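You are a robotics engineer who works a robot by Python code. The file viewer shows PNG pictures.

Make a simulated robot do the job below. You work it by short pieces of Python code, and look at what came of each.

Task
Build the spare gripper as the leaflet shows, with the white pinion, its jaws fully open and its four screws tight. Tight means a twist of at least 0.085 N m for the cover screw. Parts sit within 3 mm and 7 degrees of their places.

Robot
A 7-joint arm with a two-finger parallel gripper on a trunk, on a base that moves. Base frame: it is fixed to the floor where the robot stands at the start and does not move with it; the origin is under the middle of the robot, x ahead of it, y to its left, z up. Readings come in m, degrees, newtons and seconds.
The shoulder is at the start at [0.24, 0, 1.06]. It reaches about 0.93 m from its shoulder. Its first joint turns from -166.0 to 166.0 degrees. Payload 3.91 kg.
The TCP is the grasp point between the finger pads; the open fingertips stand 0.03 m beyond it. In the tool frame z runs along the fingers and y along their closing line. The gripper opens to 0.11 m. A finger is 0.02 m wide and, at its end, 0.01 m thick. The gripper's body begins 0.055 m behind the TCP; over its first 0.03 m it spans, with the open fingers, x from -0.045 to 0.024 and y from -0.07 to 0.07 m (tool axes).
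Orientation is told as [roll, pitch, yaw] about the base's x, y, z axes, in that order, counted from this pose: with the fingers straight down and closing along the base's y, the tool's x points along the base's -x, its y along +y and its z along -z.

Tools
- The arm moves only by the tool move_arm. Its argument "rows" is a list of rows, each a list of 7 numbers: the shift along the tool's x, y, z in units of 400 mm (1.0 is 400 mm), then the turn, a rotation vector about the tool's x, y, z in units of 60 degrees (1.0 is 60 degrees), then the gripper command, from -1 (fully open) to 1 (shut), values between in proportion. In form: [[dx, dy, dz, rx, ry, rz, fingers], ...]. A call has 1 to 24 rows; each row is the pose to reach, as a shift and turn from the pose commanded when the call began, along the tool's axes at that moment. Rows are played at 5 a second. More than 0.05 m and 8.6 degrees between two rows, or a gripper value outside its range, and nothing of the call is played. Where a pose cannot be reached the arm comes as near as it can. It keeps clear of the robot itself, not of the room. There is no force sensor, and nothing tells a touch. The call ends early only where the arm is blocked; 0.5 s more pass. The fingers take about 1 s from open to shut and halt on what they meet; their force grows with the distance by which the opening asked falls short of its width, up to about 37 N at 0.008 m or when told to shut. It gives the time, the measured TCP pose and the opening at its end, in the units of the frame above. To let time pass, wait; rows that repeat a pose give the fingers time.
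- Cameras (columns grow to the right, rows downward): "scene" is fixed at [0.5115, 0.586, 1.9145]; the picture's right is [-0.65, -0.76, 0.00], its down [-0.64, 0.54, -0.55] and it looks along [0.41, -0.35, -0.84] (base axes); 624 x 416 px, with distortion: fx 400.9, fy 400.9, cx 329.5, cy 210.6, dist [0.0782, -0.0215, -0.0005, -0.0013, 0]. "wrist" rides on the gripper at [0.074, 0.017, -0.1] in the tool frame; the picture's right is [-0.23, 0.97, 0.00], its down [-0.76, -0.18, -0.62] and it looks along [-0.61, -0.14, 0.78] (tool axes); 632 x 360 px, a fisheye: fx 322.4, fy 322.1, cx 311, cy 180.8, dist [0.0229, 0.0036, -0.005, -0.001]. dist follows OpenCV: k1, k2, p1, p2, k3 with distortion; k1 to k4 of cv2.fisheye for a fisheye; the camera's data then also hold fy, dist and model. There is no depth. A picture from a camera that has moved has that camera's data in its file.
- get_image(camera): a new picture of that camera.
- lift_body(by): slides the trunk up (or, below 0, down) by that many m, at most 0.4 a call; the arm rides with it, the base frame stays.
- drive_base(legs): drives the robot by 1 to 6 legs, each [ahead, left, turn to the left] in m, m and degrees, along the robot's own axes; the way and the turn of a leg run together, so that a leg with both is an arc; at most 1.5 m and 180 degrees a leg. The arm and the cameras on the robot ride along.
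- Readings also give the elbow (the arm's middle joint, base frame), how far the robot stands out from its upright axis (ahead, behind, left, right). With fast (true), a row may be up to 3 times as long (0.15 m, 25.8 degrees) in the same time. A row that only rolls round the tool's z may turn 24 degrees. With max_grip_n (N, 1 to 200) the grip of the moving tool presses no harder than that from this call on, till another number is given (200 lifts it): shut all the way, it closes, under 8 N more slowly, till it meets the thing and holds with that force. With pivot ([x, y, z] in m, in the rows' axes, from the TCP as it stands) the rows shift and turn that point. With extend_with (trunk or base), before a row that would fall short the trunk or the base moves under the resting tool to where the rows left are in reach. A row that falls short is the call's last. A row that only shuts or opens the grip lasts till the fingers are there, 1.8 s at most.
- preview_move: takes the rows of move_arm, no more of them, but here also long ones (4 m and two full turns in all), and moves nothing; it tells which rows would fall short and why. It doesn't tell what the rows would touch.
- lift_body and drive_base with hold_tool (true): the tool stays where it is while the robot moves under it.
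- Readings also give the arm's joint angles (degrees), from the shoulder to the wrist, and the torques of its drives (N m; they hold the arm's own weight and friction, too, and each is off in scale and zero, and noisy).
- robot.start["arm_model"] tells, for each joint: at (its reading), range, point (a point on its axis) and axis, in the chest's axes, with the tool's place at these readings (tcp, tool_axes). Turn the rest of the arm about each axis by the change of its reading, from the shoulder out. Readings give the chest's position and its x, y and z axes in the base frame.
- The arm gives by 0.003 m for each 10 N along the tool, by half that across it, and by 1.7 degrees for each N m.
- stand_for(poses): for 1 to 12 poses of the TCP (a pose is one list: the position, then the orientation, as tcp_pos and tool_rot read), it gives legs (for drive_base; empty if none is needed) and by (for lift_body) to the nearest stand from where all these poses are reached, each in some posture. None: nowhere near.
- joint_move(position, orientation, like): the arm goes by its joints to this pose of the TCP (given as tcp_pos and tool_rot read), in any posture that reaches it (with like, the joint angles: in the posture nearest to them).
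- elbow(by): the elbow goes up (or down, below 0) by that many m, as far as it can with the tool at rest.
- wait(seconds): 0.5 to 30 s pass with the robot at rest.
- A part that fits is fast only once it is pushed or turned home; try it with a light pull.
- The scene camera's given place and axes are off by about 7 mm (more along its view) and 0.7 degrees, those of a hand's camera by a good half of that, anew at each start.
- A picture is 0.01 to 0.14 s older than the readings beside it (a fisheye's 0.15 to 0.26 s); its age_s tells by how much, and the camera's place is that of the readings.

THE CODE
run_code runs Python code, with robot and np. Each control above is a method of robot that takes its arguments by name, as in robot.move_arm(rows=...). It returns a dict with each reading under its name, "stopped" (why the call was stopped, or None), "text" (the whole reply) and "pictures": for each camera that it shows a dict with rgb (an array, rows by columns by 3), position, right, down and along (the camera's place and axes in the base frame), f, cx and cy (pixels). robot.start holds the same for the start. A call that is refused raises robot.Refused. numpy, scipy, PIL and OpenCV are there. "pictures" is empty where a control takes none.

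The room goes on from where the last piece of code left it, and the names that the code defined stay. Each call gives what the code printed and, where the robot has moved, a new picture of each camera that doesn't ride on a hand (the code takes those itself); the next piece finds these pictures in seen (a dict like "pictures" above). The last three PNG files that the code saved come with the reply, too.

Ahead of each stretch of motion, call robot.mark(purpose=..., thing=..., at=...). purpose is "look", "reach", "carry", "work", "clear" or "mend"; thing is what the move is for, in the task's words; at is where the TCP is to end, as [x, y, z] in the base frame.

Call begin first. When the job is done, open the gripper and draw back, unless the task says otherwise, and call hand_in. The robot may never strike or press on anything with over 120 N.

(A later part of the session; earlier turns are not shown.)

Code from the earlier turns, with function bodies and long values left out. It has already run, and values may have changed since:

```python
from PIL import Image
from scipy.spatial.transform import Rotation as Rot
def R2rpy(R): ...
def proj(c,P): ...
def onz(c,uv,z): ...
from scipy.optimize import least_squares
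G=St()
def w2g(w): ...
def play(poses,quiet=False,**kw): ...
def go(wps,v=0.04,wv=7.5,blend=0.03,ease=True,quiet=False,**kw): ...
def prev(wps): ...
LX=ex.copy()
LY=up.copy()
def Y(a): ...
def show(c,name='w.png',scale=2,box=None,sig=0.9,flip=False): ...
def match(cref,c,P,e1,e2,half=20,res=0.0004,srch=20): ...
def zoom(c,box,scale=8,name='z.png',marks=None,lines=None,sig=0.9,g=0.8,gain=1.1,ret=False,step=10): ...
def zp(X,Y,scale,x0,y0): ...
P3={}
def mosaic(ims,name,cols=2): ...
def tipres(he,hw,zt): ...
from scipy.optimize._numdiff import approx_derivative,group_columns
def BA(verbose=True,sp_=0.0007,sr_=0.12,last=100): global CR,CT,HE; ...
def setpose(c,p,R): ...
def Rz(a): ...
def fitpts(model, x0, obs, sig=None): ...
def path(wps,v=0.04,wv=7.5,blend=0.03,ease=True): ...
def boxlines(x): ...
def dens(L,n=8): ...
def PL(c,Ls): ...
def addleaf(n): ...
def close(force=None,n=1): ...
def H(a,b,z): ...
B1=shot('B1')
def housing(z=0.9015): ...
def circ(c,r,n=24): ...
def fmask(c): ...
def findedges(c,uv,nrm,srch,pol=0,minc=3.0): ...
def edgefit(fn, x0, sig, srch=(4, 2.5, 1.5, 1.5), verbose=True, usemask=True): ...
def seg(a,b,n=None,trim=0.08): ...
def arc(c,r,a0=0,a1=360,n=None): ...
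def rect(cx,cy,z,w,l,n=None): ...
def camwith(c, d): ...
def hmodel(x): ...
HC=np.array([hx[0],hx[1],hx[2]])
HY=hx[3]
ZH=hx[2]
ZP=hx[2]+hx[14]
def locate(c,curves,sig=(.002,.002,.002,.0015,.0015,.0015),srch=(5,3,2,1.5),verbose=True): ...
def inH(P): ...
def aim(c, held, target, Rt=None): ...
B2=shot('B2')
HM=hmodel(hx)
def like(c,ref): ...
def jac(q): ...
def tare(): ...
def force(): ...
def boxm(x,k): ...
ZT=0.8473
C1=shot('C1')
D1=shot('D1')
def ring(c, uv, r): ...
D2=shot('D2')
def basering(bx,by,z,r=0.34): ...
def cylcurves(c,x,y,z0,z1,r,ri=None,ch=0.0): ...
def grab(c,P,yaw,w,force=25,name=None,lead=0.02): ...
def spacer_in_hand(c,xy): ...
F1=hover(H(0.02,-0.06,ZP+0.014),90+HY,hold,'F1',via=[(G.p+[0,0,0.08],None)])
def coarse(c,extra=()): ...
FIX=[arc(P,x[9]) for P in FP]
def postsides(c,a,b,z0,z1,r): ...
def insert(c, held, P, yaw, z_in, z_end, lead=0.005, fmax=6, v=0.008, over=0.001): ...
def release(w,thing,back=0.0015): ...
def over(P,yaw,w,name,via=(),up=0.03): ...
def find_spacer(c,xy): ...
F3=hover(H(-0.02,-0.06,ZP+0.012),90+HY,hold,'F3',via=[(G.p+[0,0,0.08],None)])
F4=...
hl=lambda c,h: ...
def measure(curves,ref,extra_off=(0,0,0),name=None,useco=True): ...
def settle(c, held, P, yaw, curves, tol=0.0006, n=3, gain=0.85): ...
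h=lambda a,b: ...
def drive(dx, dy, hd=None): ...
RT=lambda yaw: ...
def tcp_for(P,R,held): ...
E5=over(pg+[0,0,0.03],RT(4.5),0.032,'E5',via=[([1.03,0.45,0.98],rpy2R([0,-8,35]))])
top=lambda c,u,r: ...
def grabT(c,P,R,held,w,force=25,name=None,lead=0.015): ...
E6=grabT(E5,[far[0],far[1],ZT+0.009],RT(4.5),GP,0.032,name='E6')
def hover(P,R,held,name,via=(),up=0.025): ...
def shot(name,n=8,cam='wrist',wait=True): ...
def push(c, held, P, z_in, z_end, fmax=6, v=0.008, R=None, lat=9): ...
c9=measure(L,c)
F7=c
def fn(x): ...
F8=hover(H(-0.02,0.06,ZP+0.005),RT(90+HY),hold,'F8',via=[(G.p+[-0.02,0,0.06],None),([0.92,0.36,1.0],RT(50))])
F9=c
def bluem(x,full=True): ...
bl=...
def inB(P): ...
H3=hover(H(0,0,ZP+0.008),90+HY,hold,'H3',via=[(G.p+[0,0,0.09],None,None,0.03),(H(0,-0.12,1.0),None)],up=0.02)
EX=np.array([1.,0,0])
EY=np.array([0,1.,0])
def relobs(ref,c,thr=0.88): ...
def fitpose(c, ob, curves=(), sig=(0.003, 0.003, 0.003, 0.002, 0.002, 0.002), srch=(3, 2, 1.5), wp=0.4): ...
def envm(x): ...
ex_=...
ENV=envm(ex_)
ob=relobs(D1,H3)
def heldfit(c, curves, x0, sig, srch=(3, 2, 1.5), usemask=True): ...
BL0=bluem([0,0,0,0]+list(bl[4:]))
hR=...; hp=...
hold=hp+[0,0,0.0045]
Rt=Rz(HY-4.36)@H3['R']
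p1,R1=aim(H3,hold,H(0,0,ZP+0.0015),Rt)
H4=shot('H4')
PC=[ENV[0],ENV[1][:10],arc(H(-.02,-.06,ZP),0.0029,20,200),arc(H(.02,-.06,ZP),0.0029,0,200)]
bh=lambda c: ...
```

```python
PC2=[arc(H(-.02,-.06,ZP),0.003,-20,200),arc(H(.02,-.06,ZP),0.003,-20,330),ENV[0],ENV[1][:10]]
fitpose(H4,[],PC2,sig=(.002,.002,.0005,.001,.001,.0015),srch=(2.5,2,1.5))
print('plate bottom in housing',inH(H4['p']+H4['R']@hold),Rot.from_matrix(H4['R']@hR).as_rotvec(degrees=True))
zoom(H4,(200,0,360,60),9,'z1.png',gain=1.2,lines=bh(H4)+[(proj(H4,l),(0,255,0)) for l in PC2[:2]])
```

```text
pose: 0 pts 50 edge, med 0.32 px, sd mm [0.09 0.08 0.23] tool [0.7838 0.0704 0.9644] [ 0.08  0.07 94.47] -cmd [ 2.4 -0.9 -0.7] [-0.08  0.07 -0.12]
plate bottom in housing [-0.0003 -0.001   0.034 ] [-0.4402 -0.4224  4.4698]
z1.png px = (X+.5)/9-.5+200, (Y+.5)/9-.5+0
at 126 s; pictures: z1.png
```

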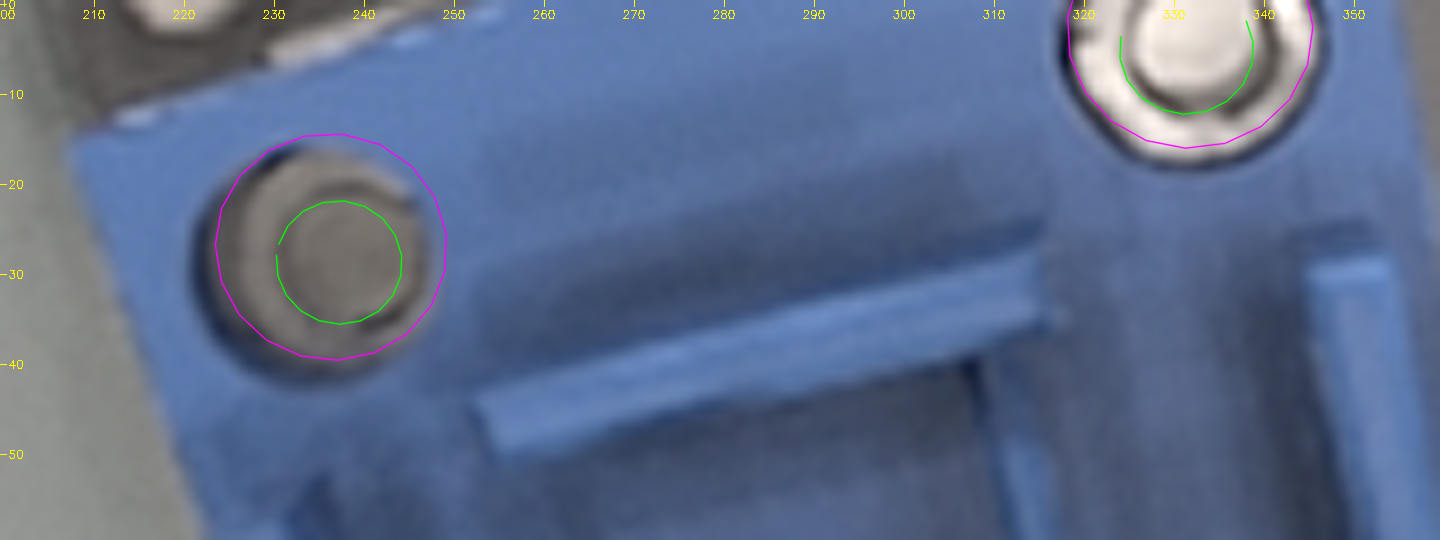

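```python
go([(G.p+Rz(HY)@[0,0.00105,0],None)],quiet=True)
H5=shot('H5'); like(H5,H4)
fitpose(H5,[],PC2,sig=(.002,.002,.0005,.001,.001,.0015),srch=(2.5,2,1.5))
z=inH(H5['p']+H5['R']@hold); print('plate bottom in housing',z)
a=zoom(H5,(200,0,360,60),9,ret=True,gain=1.2,lines=bh(H5)+[(proj(H5,l),(0,255,0)) for l in PC2[:2]])
if abs(z[1])<0.0006 and abs(z[0]+0.0003)<0.0006:
    tare(); go([(G.p+[0,0,-0.0045],None)],v=0.003); F=force()
    H6=shot('H6',wait=False); mosaic([a,zoom(H6,(200,0,360,60),9,ret=True,gain=1.2)],'z1.png',1)
else: Image.fromarray(a).save('z1.png')
```

```text
pose: 0 pts 53 edge, med 0.61 px, sd mm [0.1  0.08 0.24] tool [0.7842 0.0713 0.9652] [ 0.17  0.08 94.54] -cmd [ 2.8 -1.   0.1] [-0.1   0.17 -0.05]
plate bottom in housing [ 0.0001 -0.0001  0.0348]
t 127.4 tcp [0.7823 0.0722 0.9624] rot [0.1, -0.1, 94.3] w 0.0576 | err mm [ 0.9 -0.1  1.8] deg [ 0.09  0.11 -0.29] stop None
   q [-37.9 102.3  76.3 132.3  71.5  91.5  -6.2] tq [-1.56, 12.86, -7.58, -4.5, -0.56, 0.46, -0.1] elbow [0.7621, 0.4344, 1.1452] chest [0.3794, 0.2151, 1.0604]
   push N [-1.8  2.1  0.2] dtq [-0.9   0.39  0.31  1.01 -0.42  0.27 -0.11]
at 127 s; pictures: scene, z1.png
```

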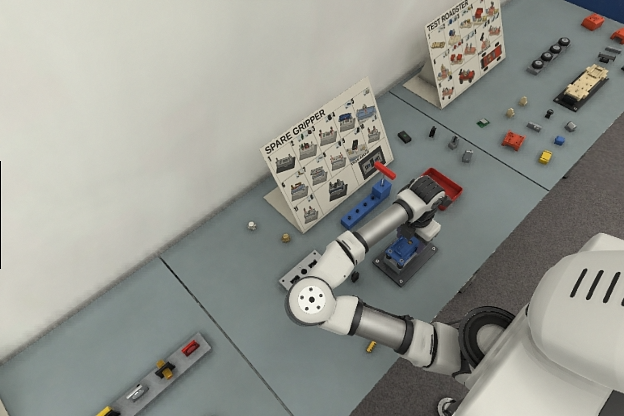

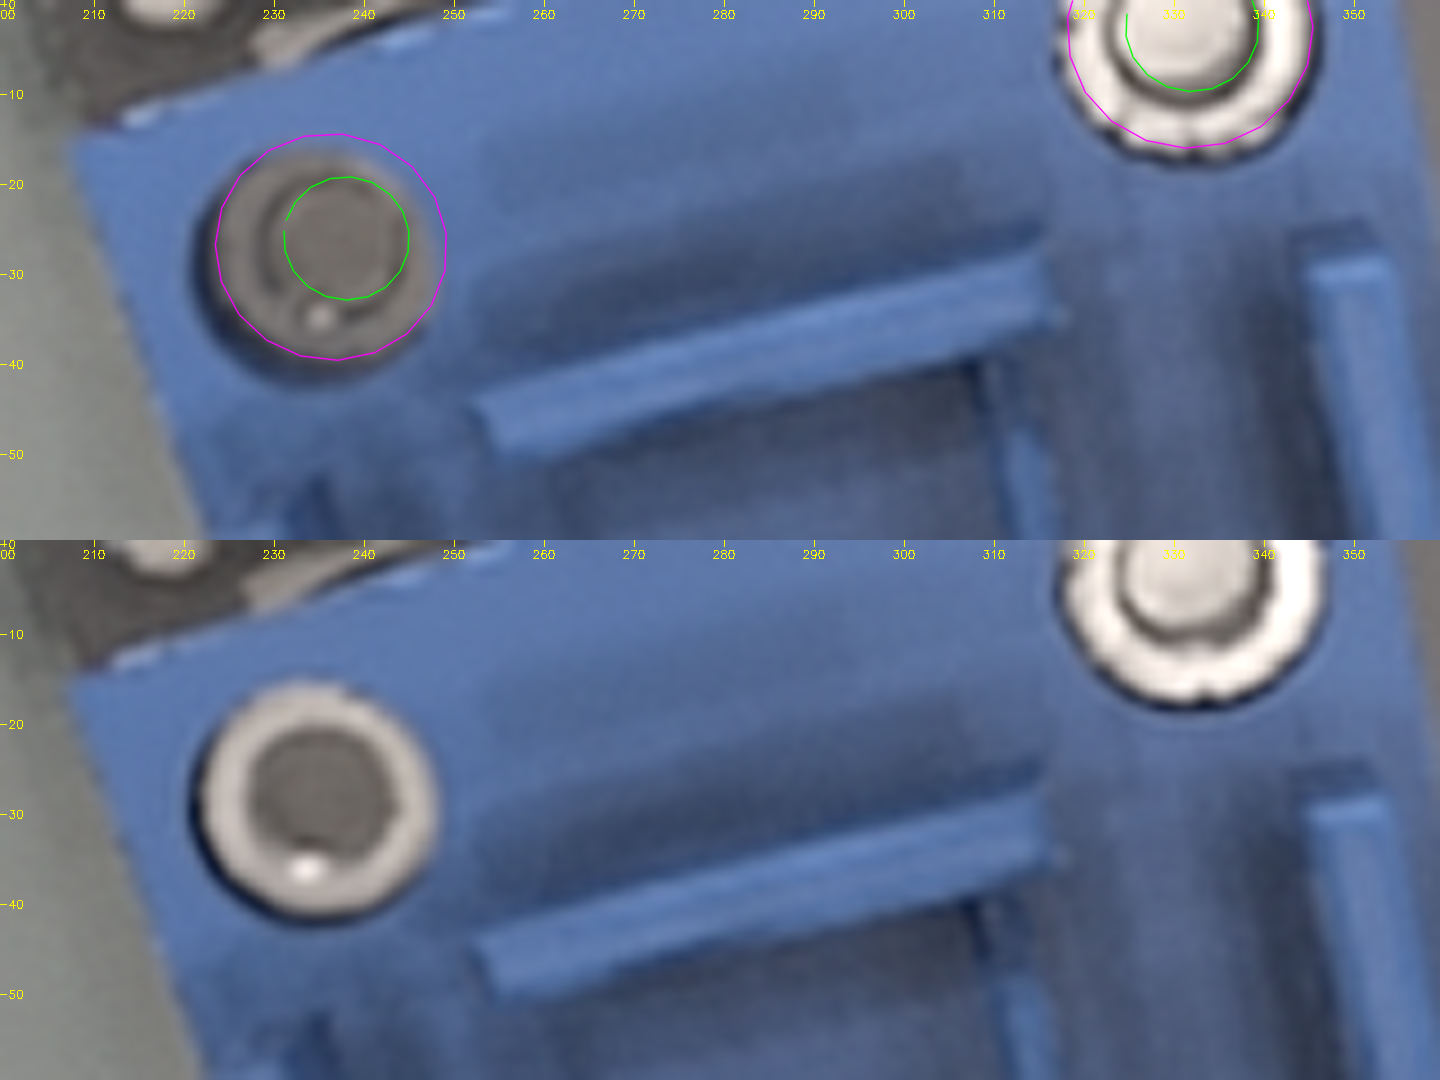

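```python
go([(G.p+[0.0001,-0.0002,-0.017],None)],v=0.005); force()
H7=shot('H7'); like(H7,H5)
PC3=[arc(H(a*.02,b*.06,ZP),0.0031) for a in(-1,1) for b in(-1,1)]+[ENV[0],ENV[1][:10]]
fitpose(H7,[],PC3,sig=(.002,.002,.002,.001,.001,.0015),srch=(3,2,1.5))
hp2,hR2=heldfit(H7,[BL0[i] for i in(4,5,8,7)],np.r_[H7['p']+H7['R']@hp,0,0,np.radians(HY)],[.002,.002,.002,.02,.02,.01])
print('plate top',inH(H7['p']+H7['R']@hp),inH(H7['p']+H7['R']@hp2))
zoom(H7,(160,0,460,250),5,'z1.png',gain=1.2,lines=[(proj(H7,l),(0,255,0)) for l in PC3])
```

```text
t 128.7 tcp [0.7831 0.0721 0.9493] rot [-0.1, -0.1, 94.3] w 0.0576 | err mm [ 1.6 -0.   5.7] deg [ 0.11 -0.09 -0.29] stop None
   q [-37.7 101.6  78.3 133.1  73.7  90.5  -6.6] tq [-0.83, 11.69, -5.17, -4.09, -0.24, 0.01, -0.06] elbow [0.7645, 0.4299, 1.1404] chest [0.3804, 0.216, 1.06]
   push N [-0.6 -0.4 -8.8] dtq [-0.17 -0.78  2.72  1.42 -0.1  -0.18 -0.07]
pose: 0 pts 59 edge, med 1.57 px, sd mm [0.08 0.06 0.17] tool [0.7842 0.0716 0.9456] [ 0.21  0.12 94.6 ] -cmd [ 2.7 -0.5  2. ] [-0.13  0.2   0.01]
edgefit n=42 med 0.17 px
  x [ 0.7844  0.071   0.9202 -0.0067 -0.0023  0.0827] 
 sd [0.0001 0.0001 0.0002 0.0061 0.0106 0.0015]
plate top [0.0002 0.0002 0.0197] [ 0.0002 -0.0002  0.0202]
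z1.png px = (X+.5)/5-.5+160, (Y+.5)/5-.5+0
at 129 s; pictures: scene, z1.png
```

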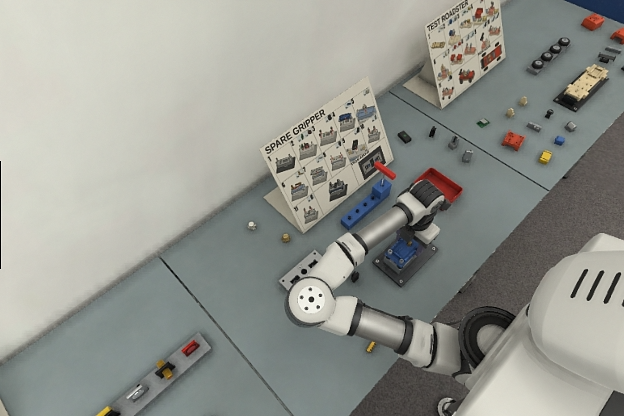

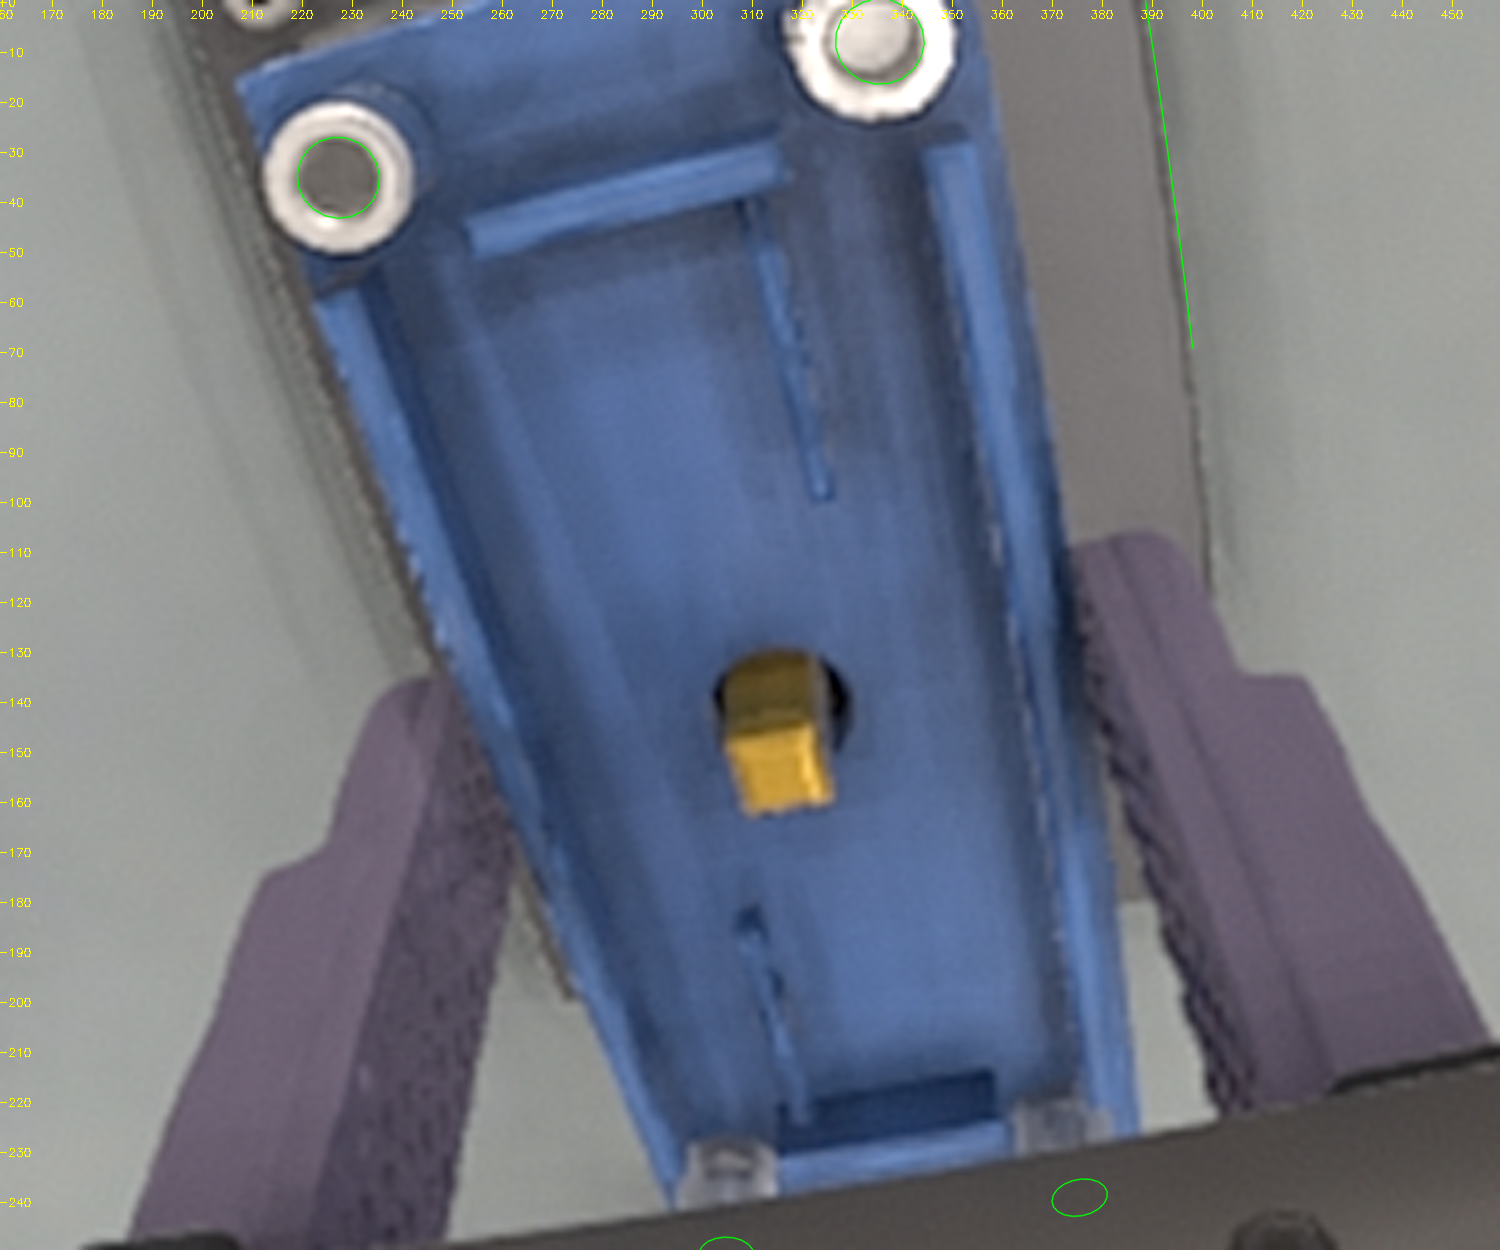

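```python
def fn(x):
    o=camwith(H7,np.r_[x[:3],0,0,0]); return [(H7,proj(o,arc(H(a*.02,-.06,ZP-0.0003),x[3],a0,a1))) for a,a0,a1 in[(1,0,360),(-1,-10,190)]]
x=edgefit(fn,[0,0,0,0.0055],[.002,.002,.003,.001],srch=(3,2,1.5)); print('tool z',H7['p'][2]+x[2],'plate top',H7['p'][2]+x[2]-hp[2]-ZH)
a=zoom(H7,(200,0,360,60),9,ret=True,gain=1.0,lines=[u for _,u in fn(x)])
# spacer on the far left post, seen in F8
def fn(x):
    P=H(.02,.06,0); an=np.degrees(np.arctan2(*(F9['position']-P)[1::-1]))
    return [(c,proj(c,l)) for c in(F8,F9) for l in[arc((P[0]+x[2],P[1]+x[3],x[0]),0.0089,an-60,an+60),arc((P[0]+x[2],P[1]+x[3],x[1]),0.0089,an+95,an+130),arc((P[0]+x[2],P[1]+x[3],x[1]),0.0089,an-130,an-95),arc((P[0]+x[2],P[1]+x[3],x[1]),0.0054,an-60,an+60)]]
x=edgefit(fn,[ZH+.001,ZH+.0145,0,0],[.002,.002,.0003,.0003],srch=(2.5,2,1.5)); print((x[:2]-ZH)*1e3)
b=zoom(F9,(205,115,275,205),9,ret=True,gain=1.5,lines=[u for c,u in fn(x) if c is F9])
mosaic([a,b],'z1.png',1)
```

```text
edgefit n=31 med 0.16 px
  x [-0.0004 -0.0002  0.001   0.0056] 
 sd [0.0001 0.0001 0.0002 0.    ]
tool z 0.9466720703186122 plate top 0.02077307790361671
edgefit n=38 med 0.22 px
  x [ 0.9009  0.9131 -0.0002 -0.    ] 
 sd [0.0003 0.0003 0.0001 0.0002]
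[ 0.9253 13.0349]
at 129 s; pictures: z1.png
```

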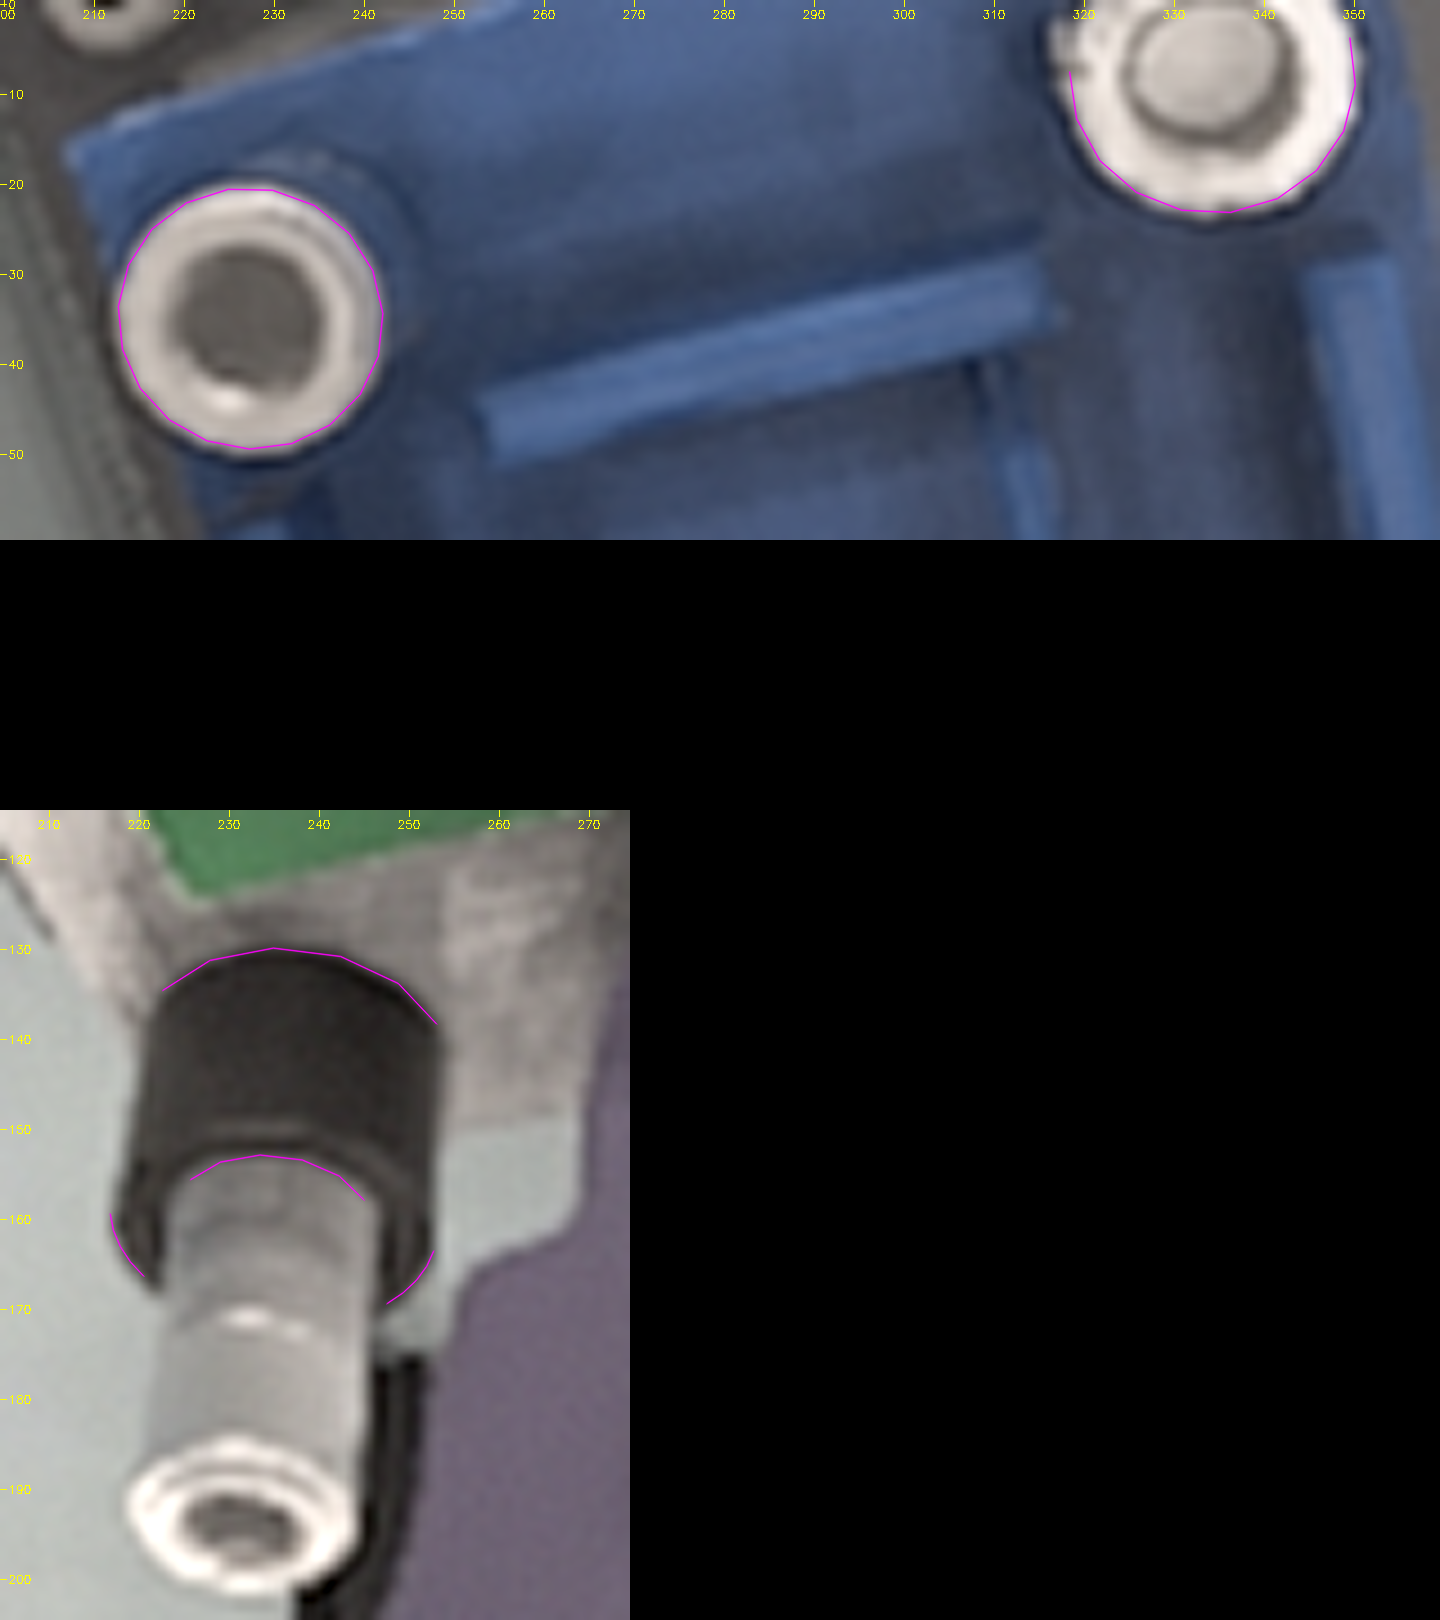

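```python
robot.mark(purpose='work',thing='blue guide plate',at=list(H(0,0,0.945)))
go([(G.p+[0,0,-0.003],None)],v=0.003); force()
H8=shot('H8'); setpose(H8,H7['p'],H7['R'])
def fn(x):
    o=camwith(H8,np.r_[x[:3],0,0,0]); return [(H8,proj(o,arc(H(a*.02,-.06,ZP-0.0003),x[3],a0,a1))) for a,a0,a1 in[(1,0,360),(-1,-10,190)]]
x=edgefit(fn,[0,0,0,0.0056],[.002,.002,.003,.0002],srch=(3,2,1.5)); setpose(H8,H8['p']+x[:3],H8['R'])
hp2,hR2=heldfit(H8,[BL0[i] for i in(4,5,8,7)],np.r_[H8['p']+H8['R']@hp,0,0,np.radians(HY)],[.002,.002,.002,.02,.02,.01])
print('tool z',H8['p'][2],'plate top',H8['p'][2]-hp[2]-ZH,hp2)
mosaic([zoom(c,(190,0,400,245),4,ret=True) for c in(H7,H8)],'z1.png')
```

```text
t 130.0 tcp [0.7831 0.0721 0.9493] rot [-0.3, 0.0, 94.4] w 0.0576 | err mm [ 1.6 -0.   8.7] deg [ 0.02 -0.3  -0.19] stop None
   q [-37.8 101.7  78.4 133.1  73.7  90.4  -6.6] tq [-0.32, 10.75, -3.22, -3.39, -0.17, 0.06, -0.1] elbow [0.7645, 0.4299, 1.1404] chest [0.3801, 0.216, 1.06]
   push N [ -0.5  -0.5 -15.4] dtq [ 0.34 -1.72  4.67  2.12 -0.03 -0.13 -0.11]
edgefit n=31 med 0.11 px
  x [-0.0004 -0.0002  0.001   0.0056] 
 sd [0.0001 0.0001 0.0002 0.    ]
edgefit n=43 med 0.22 px
  x [ 0.7841  0.0708  0.9212 -0.0099 -0.0042  0.0825] 
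 sd [0.0001 0.0001 0.0002 0.006  0.0106 0.0014]
tool z 0.9466433946905138 plate top 0.020744402275518325 [ 0.0006 -0.0002  0.0255]
at 131 s; pictures: scene, z1.png
```

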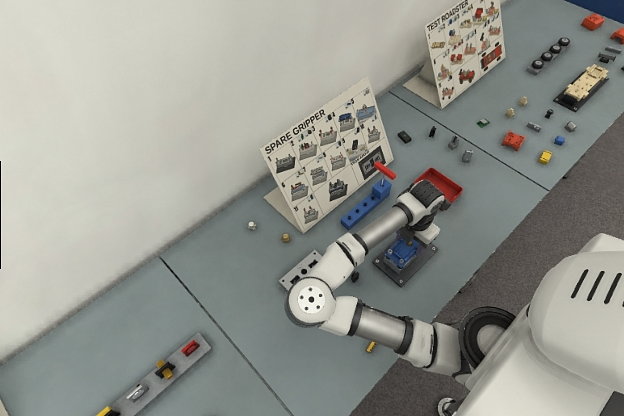

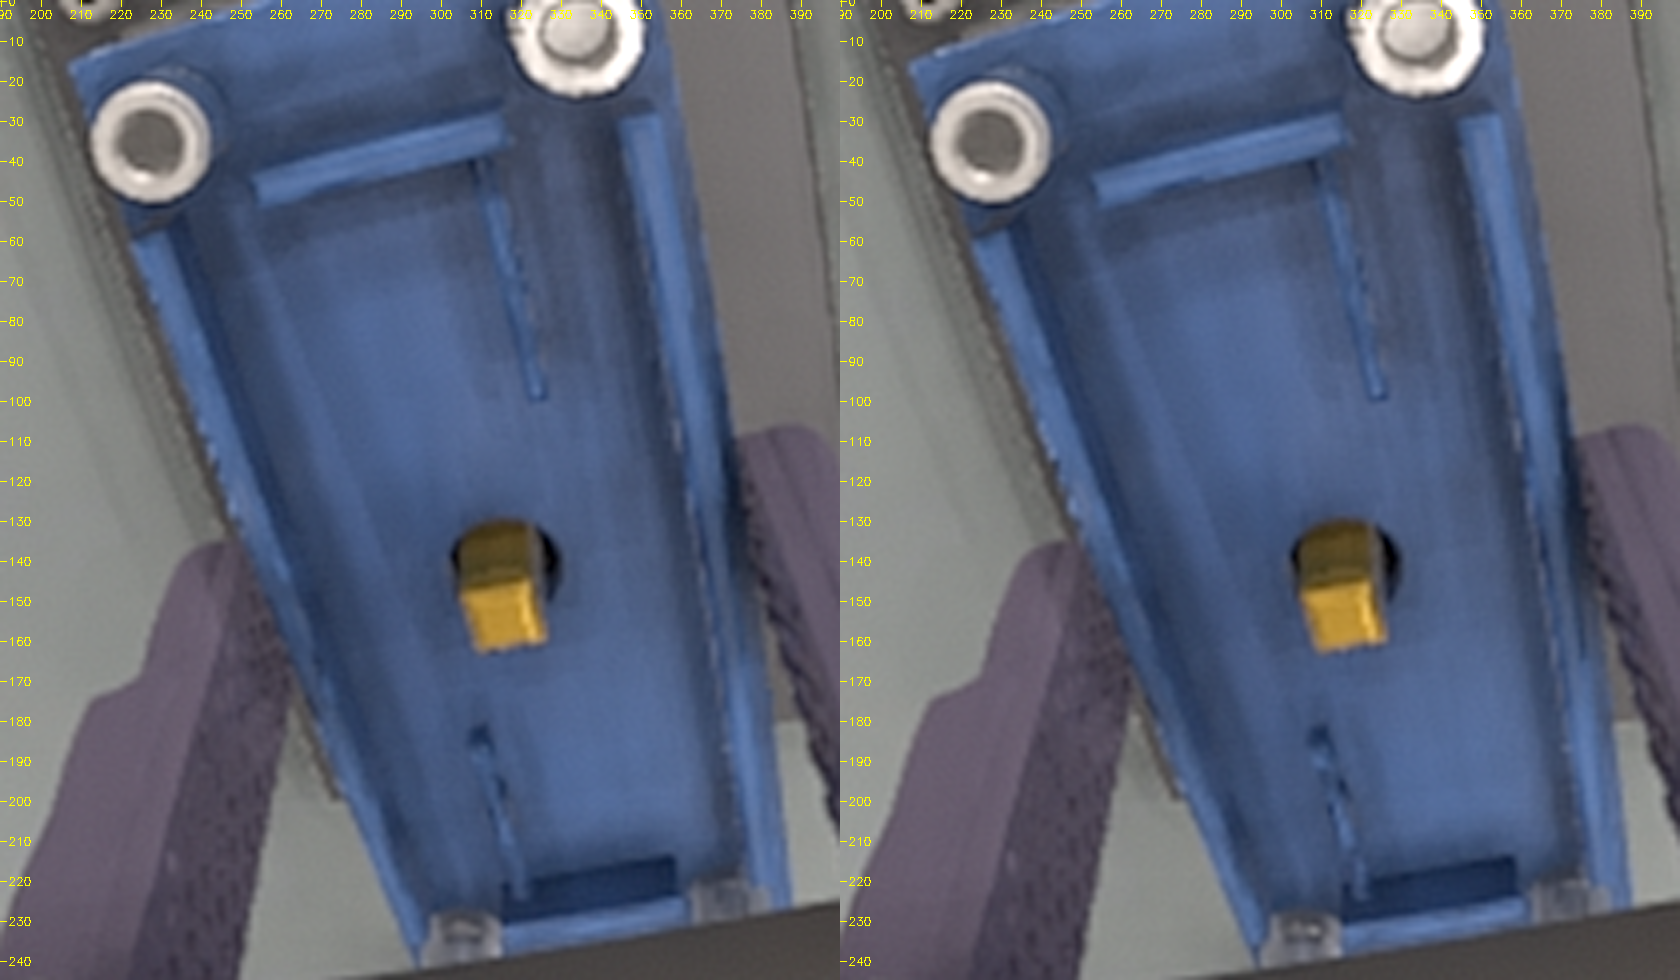

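```python
ZB=ZH+0.0205
def sq(x):
    return [np.array([x[0],x[1],x[2]])+l@Rz(x[3]).T for l in rect(0,0,0,x[4],x[4],6)]
sh=edgefit(lambda x:[(H8,proj(H8,l)) for l in sq(x)],[HC[0],HC[1],ZH+0.030,HY,0.0082],[.0005,.0003,.003,5,.001],srch=(3,2,1.5)); print(inH(sh[:3]),sh[3]-HY)
zoom(H8,(290,120,345,175),12,'z1.png',lines=[proj(H8,l) for l in sq(sh)])
print('leaflet corner',onz(F7,(118,193.5),ZT),onz(C1,(16,44),ZT), 'rear corner',onz(E5,(61,191),ZT))
release(0.072,'blue guide plate',0.005)
robot.mark(purpose='reach',thing='white pinion',at=[1.1575,0.358,0.888])
OFF=np.array([0.002,0.0,-0.0025])
via=[(G.p+[0,0,0.05],None,None,0.03),([0.95,0.33,1.0],Y(45),w2g(0.04))]
prev(via+[([1.1575,0.358,0.95],Y(15)),([1.1575,0.358,0.885],Y(15))])
```

```text
edgefit n=24 med 0.30 px
  x [0.7844 0.0712 0.931  3.7187 0.0077] 
 sd [0.0001 0.0003 0.0005 1.2086 0.0001]
[ 0.0003 -0.      0.031 ] -0.7567605391912311
z1.png px = (X+.5)/12-.5+290, (Y+.5)/12-.5+120
leaflet corner [1.0017 0.2253 0.8473] [1.0364 0.2528 0.8473] rear corner [1.2317 0.2597 0.8473]
every row is in reach
at 131 s; pictures: scene, z1.png
```

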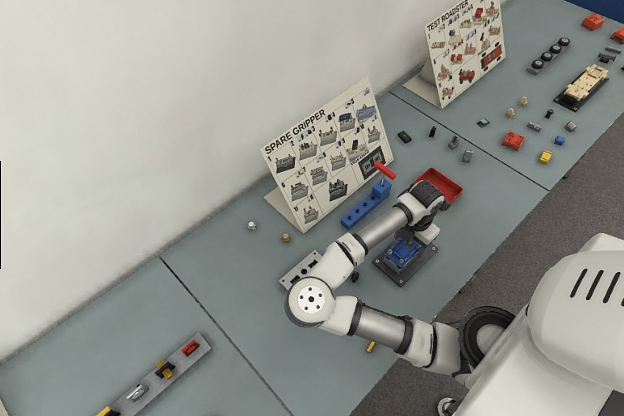

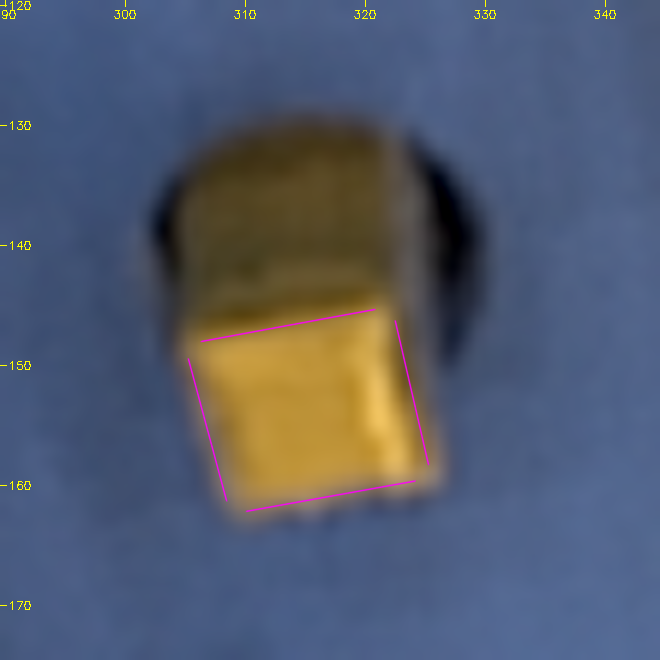

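```python
I1=over([1.152,0.358,0.925],10,0.036,'I1',via=[(G.p+[0,0,0.05],None,None,0.03),([0.95,0.34,1.0],Y(35),w2g(0.036))],up=0.025)
show(I1); zoom(I1,(275,70,355,150),13,'z1.png',g=1.3,gain=1.1)
```

```text
t 135.5 tcp [1.1511 0.3565 0.9287] rot [0.1, 0.1, 10.0] w 0.036 | err mm [ 1.1 -1.5  1.2] deg [ 0.08  0.12 -0.  ] stop None
   q [-30.2  95.9  88.   46.3  87.2  95.6 158. ] tq [-1.24, 23.28, -6.95, -3.14, -0.19, 0.21, -0.03] elbow [0.7917, 0.3976, 1.0955] chest [0.3785, 0.2149, 1.06]
z1.png px = (X+.5)/13-.5+275, (Y+.5)/13-.5+70
at 136 s; pictures: scene, w.png, z1.png
```

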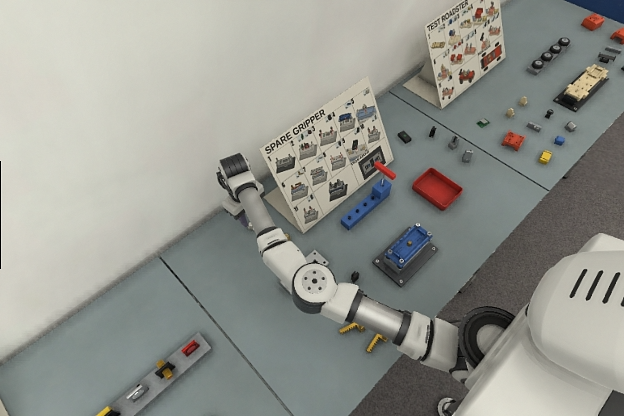

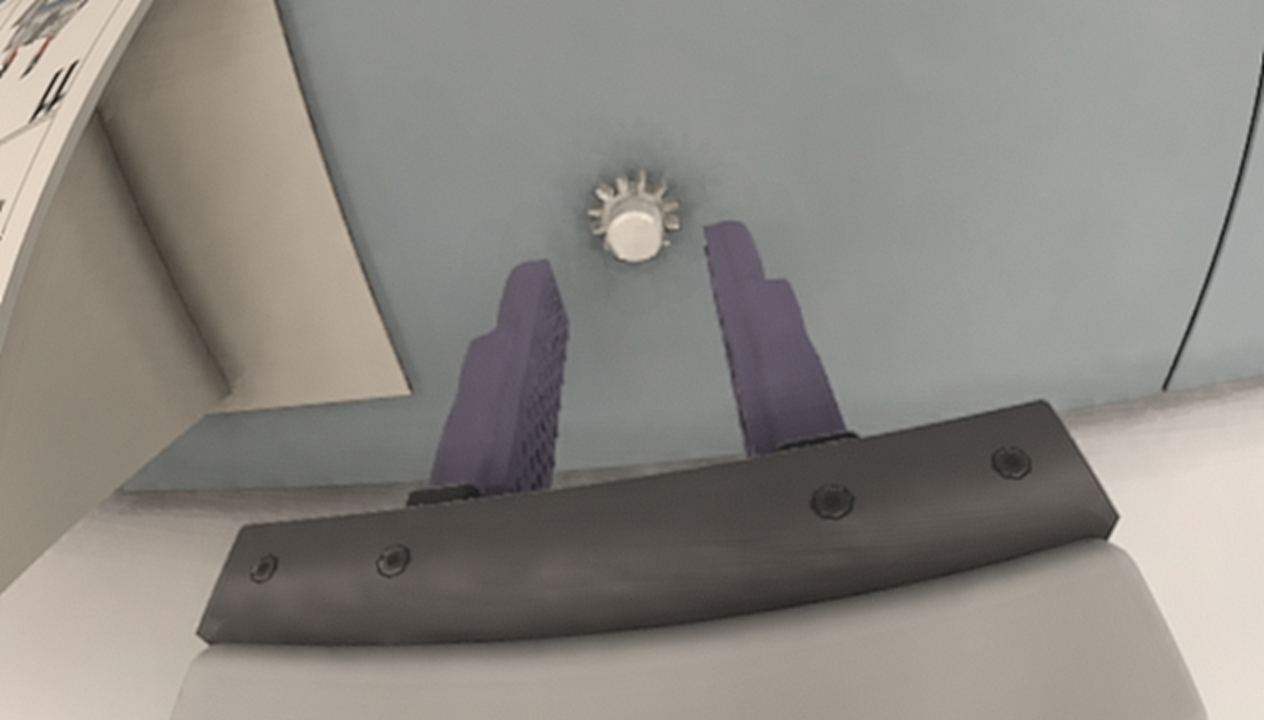

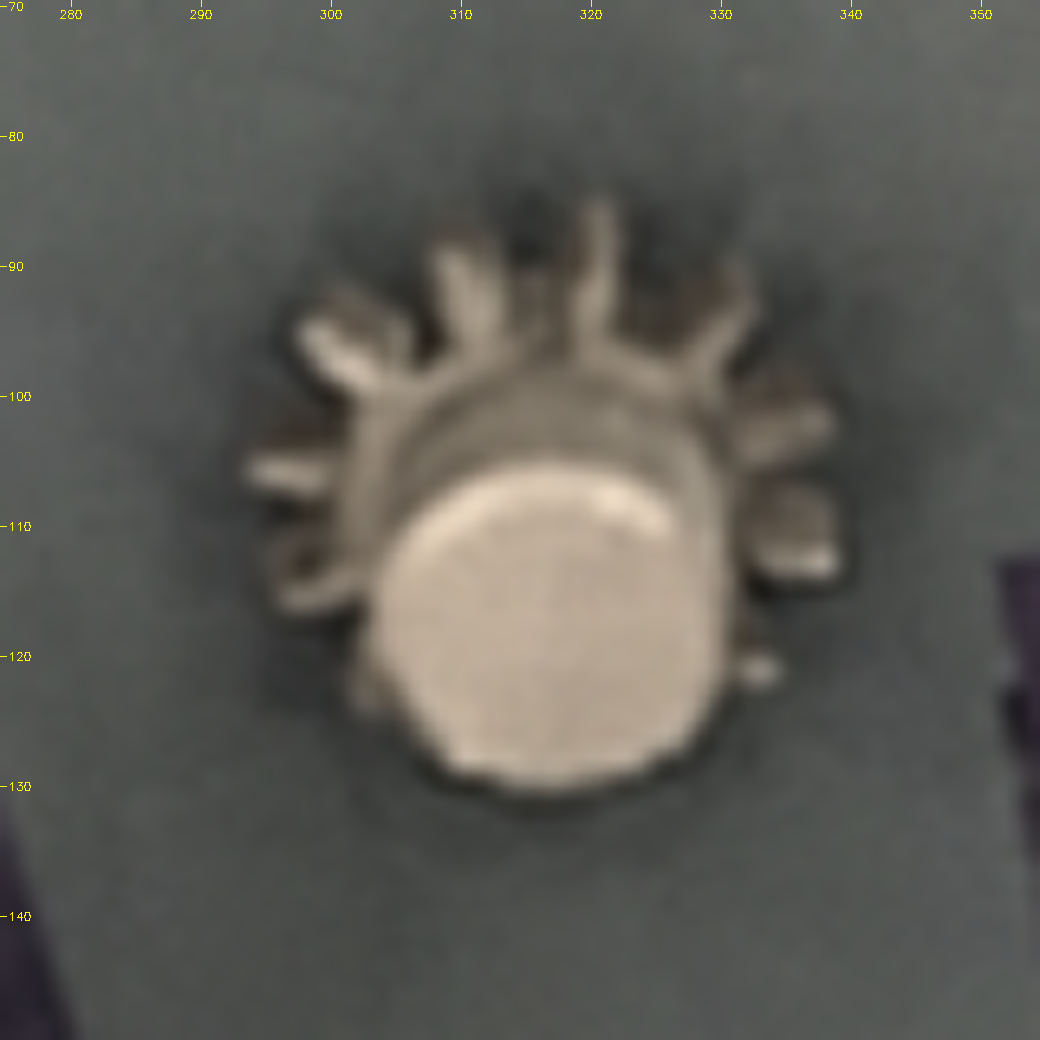

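```python
tips=[(366,703),(280,601),(243,470),(301,323),(443,250),(603,245),(752,302),(835,421),(840,563),(776,677)]
Pz=onz(I1,[zp(*u,13,275,70) for u in tips],ZT+0.008); 
r=least_squares(lambda x:np.hypot(Pz[:,0]-x[0],Pz[:,1]-x[1])-x[2],[1.157,.358,.013]); print(r.x,r.fun*1e3)
an=np.degrees(np.arctan2(Pz[:,1]-r.x[1],Pz[:,0]-r.x[0]))%360; print(an,np.diff(an))
# hub top, with the side view E6 (its height corrected by the fit on the post)
E6c=camwith(E6,np.array([0,0,-0.0015,0,0,0]))
def fn(x):
    a=camwith(I1,np.r_[0,0,x[4],0,0,0]); b=camwith(E6c,np.r_[x[5],x[6],0,0,0,0])
    return [(I1,proj(a,arc((x[0],x[1],x[2]),x[3]))),(E6,proj(b,arc((x[0],x[1],x[2]),x[3])))]
P0=onz(I1,zp(550,627,13,275,70),ZT+0.022); print(P0,proj(E6c,P0))
x=edgefit(fn,[P0[0],P0[1],ZT+0.022,0.0075,0,0,0],[.002,.002,.003,.001,1e-6,.003,.003],srch=(6,4,2,1.5)); pin=x
mosaic([zoom(I1,(285,80,350,140),10,ret=True,g=1.3,lines=[fn(x)[0][1]]),zoom(E6,(40,115,105,180),10,ret=True,g=1.3,lines=[fn(x)[1][1]])],'z1.png')
for c,us in[(I1,[(205,197),(583.5,194.5)]),(E6c,[(55.5,220.5),(515,176)]),(E5,[(61,191),(496.5,145.5)])]:
    Q=onz(c,us,ZT); print(Q,np.linalg.norm(Q[0]-Q[1]))
```

```text
[1.1551 0.3586 0.0136] [-0.3646 -0.3743  0.347   0.7039 -0.1599 -0.5515 -0.0444  0.0341  0.1459  0.2639]
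[317.4465 288.4103 259.2955 227.4479 197.4496 166.6203 135.3882 105.5371  75.0704  47.5596] [-29.0362 -29.1148 -31.8476 -29.9983 -30.8293 -31.2321 -29.8511 -30.4668 -27.5107]
[1.1542 0.3585 0.8693] [[ 60.619  165.0034]]
edgefit n=40 med 0.22 px
  x [ 1.1545  0.3586  0.8691  0.0077  0.     -0.0007 -0.0013] 
 sd [0.0007 0.0001 0.0013 0.0001 0.     0.0005 0.0019]
[[1.2268 0.2692 0.8473]
 [1.2466 0.6158 0.8473]] 0.347124466628825
[[1.2303 0.2623 0.8473]
 [1.2487 0.6165 0.8473]] 0.35468151641339635
[[1.2317 0.2597 0.8473]
 [1.2521 0.6188 0.8473]] 0.3596992579406465
at 136 s; pictures: z1.png
```

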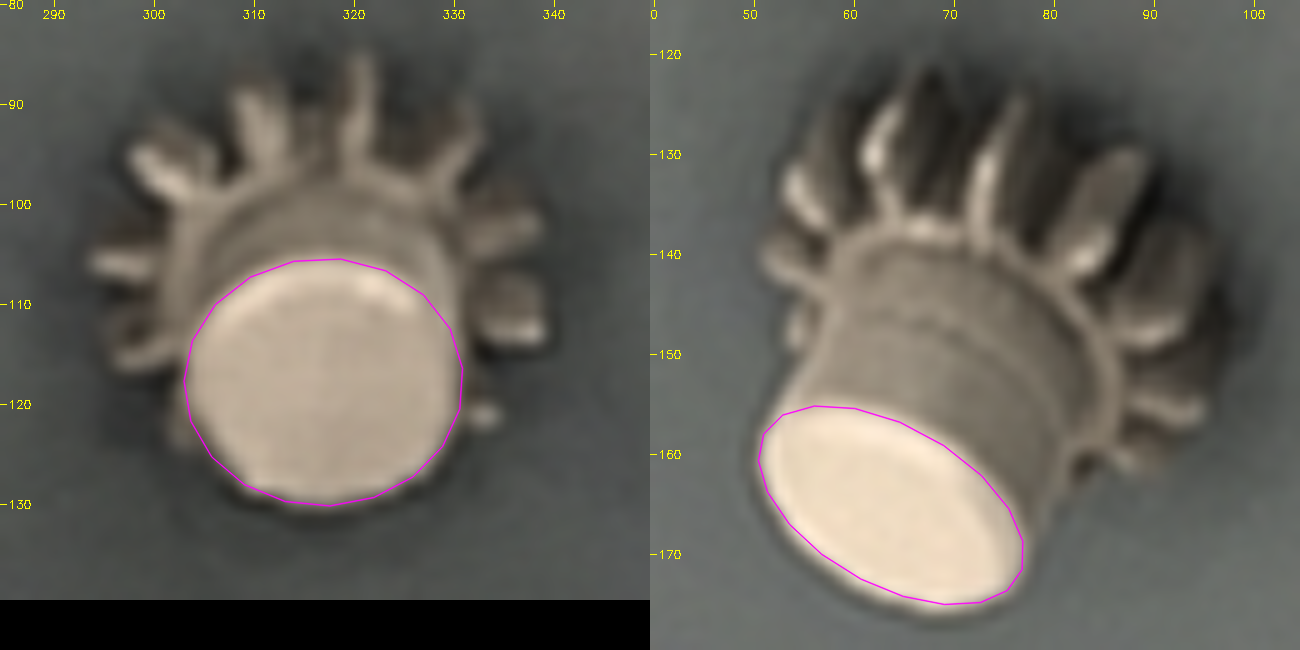

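```python
setpose(I1,I1['p']+[0,0,0.0015],I1['R'])
Pc=onz(I1,proj(camwith(I1,np.array([0,0,-0.0015,0,0,0])),pin[:3]),pin[2]); print(Pc)
p1,R1=aim(I1,np.zeros(3),[Pc[0],Pc[1],ZT+0.0065+0.03],Y(10))
go([(p1+[0,0,0.019],R1,w2g(0.0225)),(p1+[0,0,0.004],None,None,0.008)],blend=0.004,quiet=True); 
I2=shot('I2'); like(I2,I1); tare()
go([(p1,None)],v=0.003); F=force()
I3=shot('I3'); like(I3,I1); force()
mosaic([zoom(c,(270,95,360,185),8,ret=True,g=1.1) for c in(I2,I3)],'z1.png')
```

```text
[1.1552 0.3585 0.8691]
t 138.9 tcp [1.1555 0.3583 0.8876] rot [0.0, 0.0, 10.0] w 0.0227 | err mm [ 2.3 -0.2  2.8] deg [0. 0. 0.] stop None
   q [-29.9  92.7  89.5  45.8  88.4  92.3 158.4] tq [-1.2, 20.86, -5.67, -2.85, -0.06, 0.2, -0.03] elbow [0.7941, 0.3966, 1.0764] chest [0.3781, 0.2148, 1.0601]
   push N [ 0.2  0.4 -3.8] dtq [-0.42 -2.33  1.06  0.04  0.06 -0.05 -0.03]
   push N [ 0.3  0.1 -4. ] dtq [-0.02 -2.54  1.03 -0.09  0.05 -0.04 -0.02]
at 139 s; pictures: scene, z1.png
```

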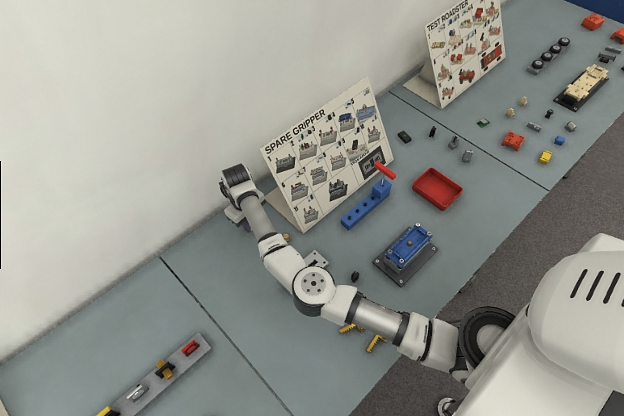

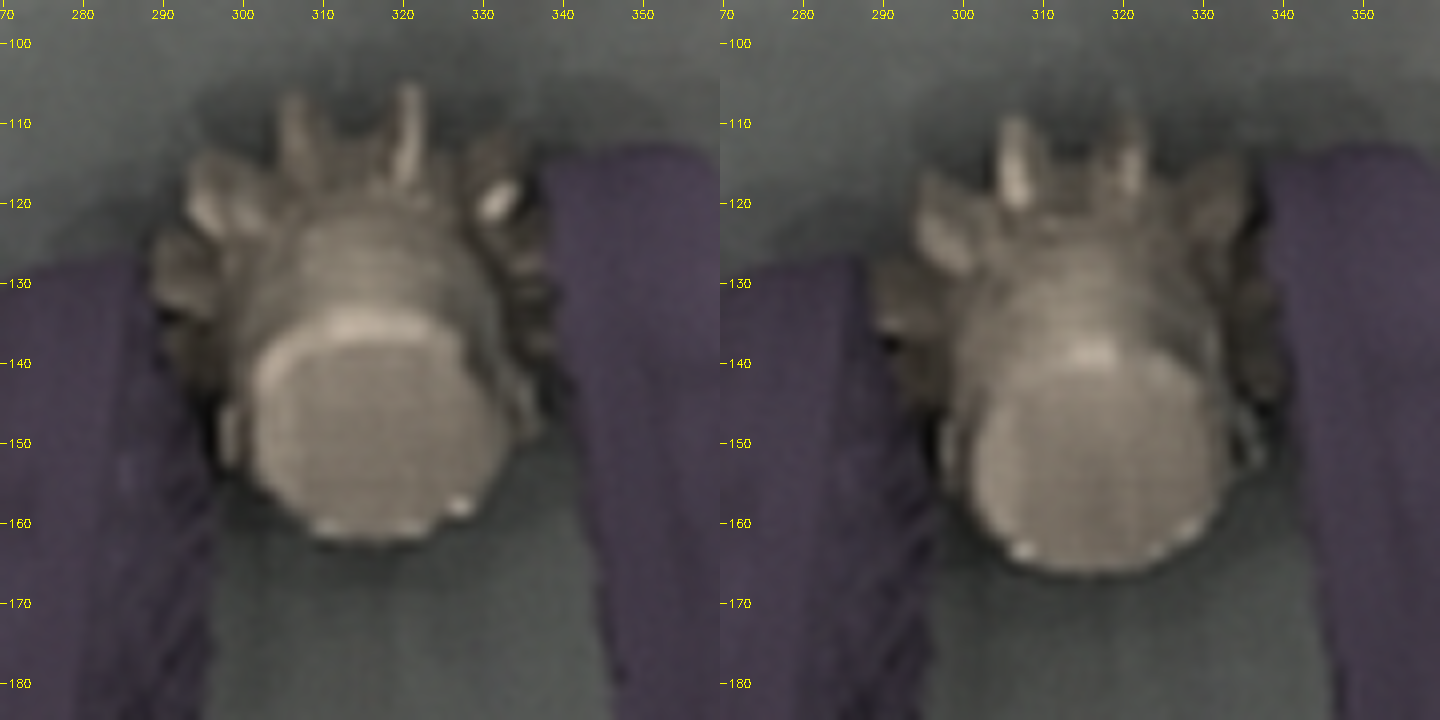

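```python
p1=G.p+[0,0,0.0008]; play([(p1,G.R,1.0)],max_grip_n=28); force()
I4=shot('I4'); like(I4,I1); zoom(I4,(275,95,360,180),12,'z1.png',g=1.0,gain=1.4)
```

```text
t 140.4 tcp [1.1554 0.3581 0.8878] rot [0.0, -0.1, 9.8] w 0.015 | err mm [ 2.2 -0.4  2.2] deg [ 0.02 -0.1  -0.2 ] stop None
   q [-30.1  92.8  89.5  46.2  88.5  92.2 158.2] tq [-0.71, 21.12, -6.03, -3.12, -0.13, 0.31, -0.01] elbow [0.7959, 0.3962, 1.0765] chest [0.3783, 0.2148, 1.0601]
   push N [-0.2  0.  -3.1] dtq [ 0.07 -2.07  0.7  -0.23 -0.01  0.06 -0.01]
z1.png px = (X+.5)/12-.5+275, (Y+.5)/12-.5+95
at 141 s; pictures: scene, z1.png
```

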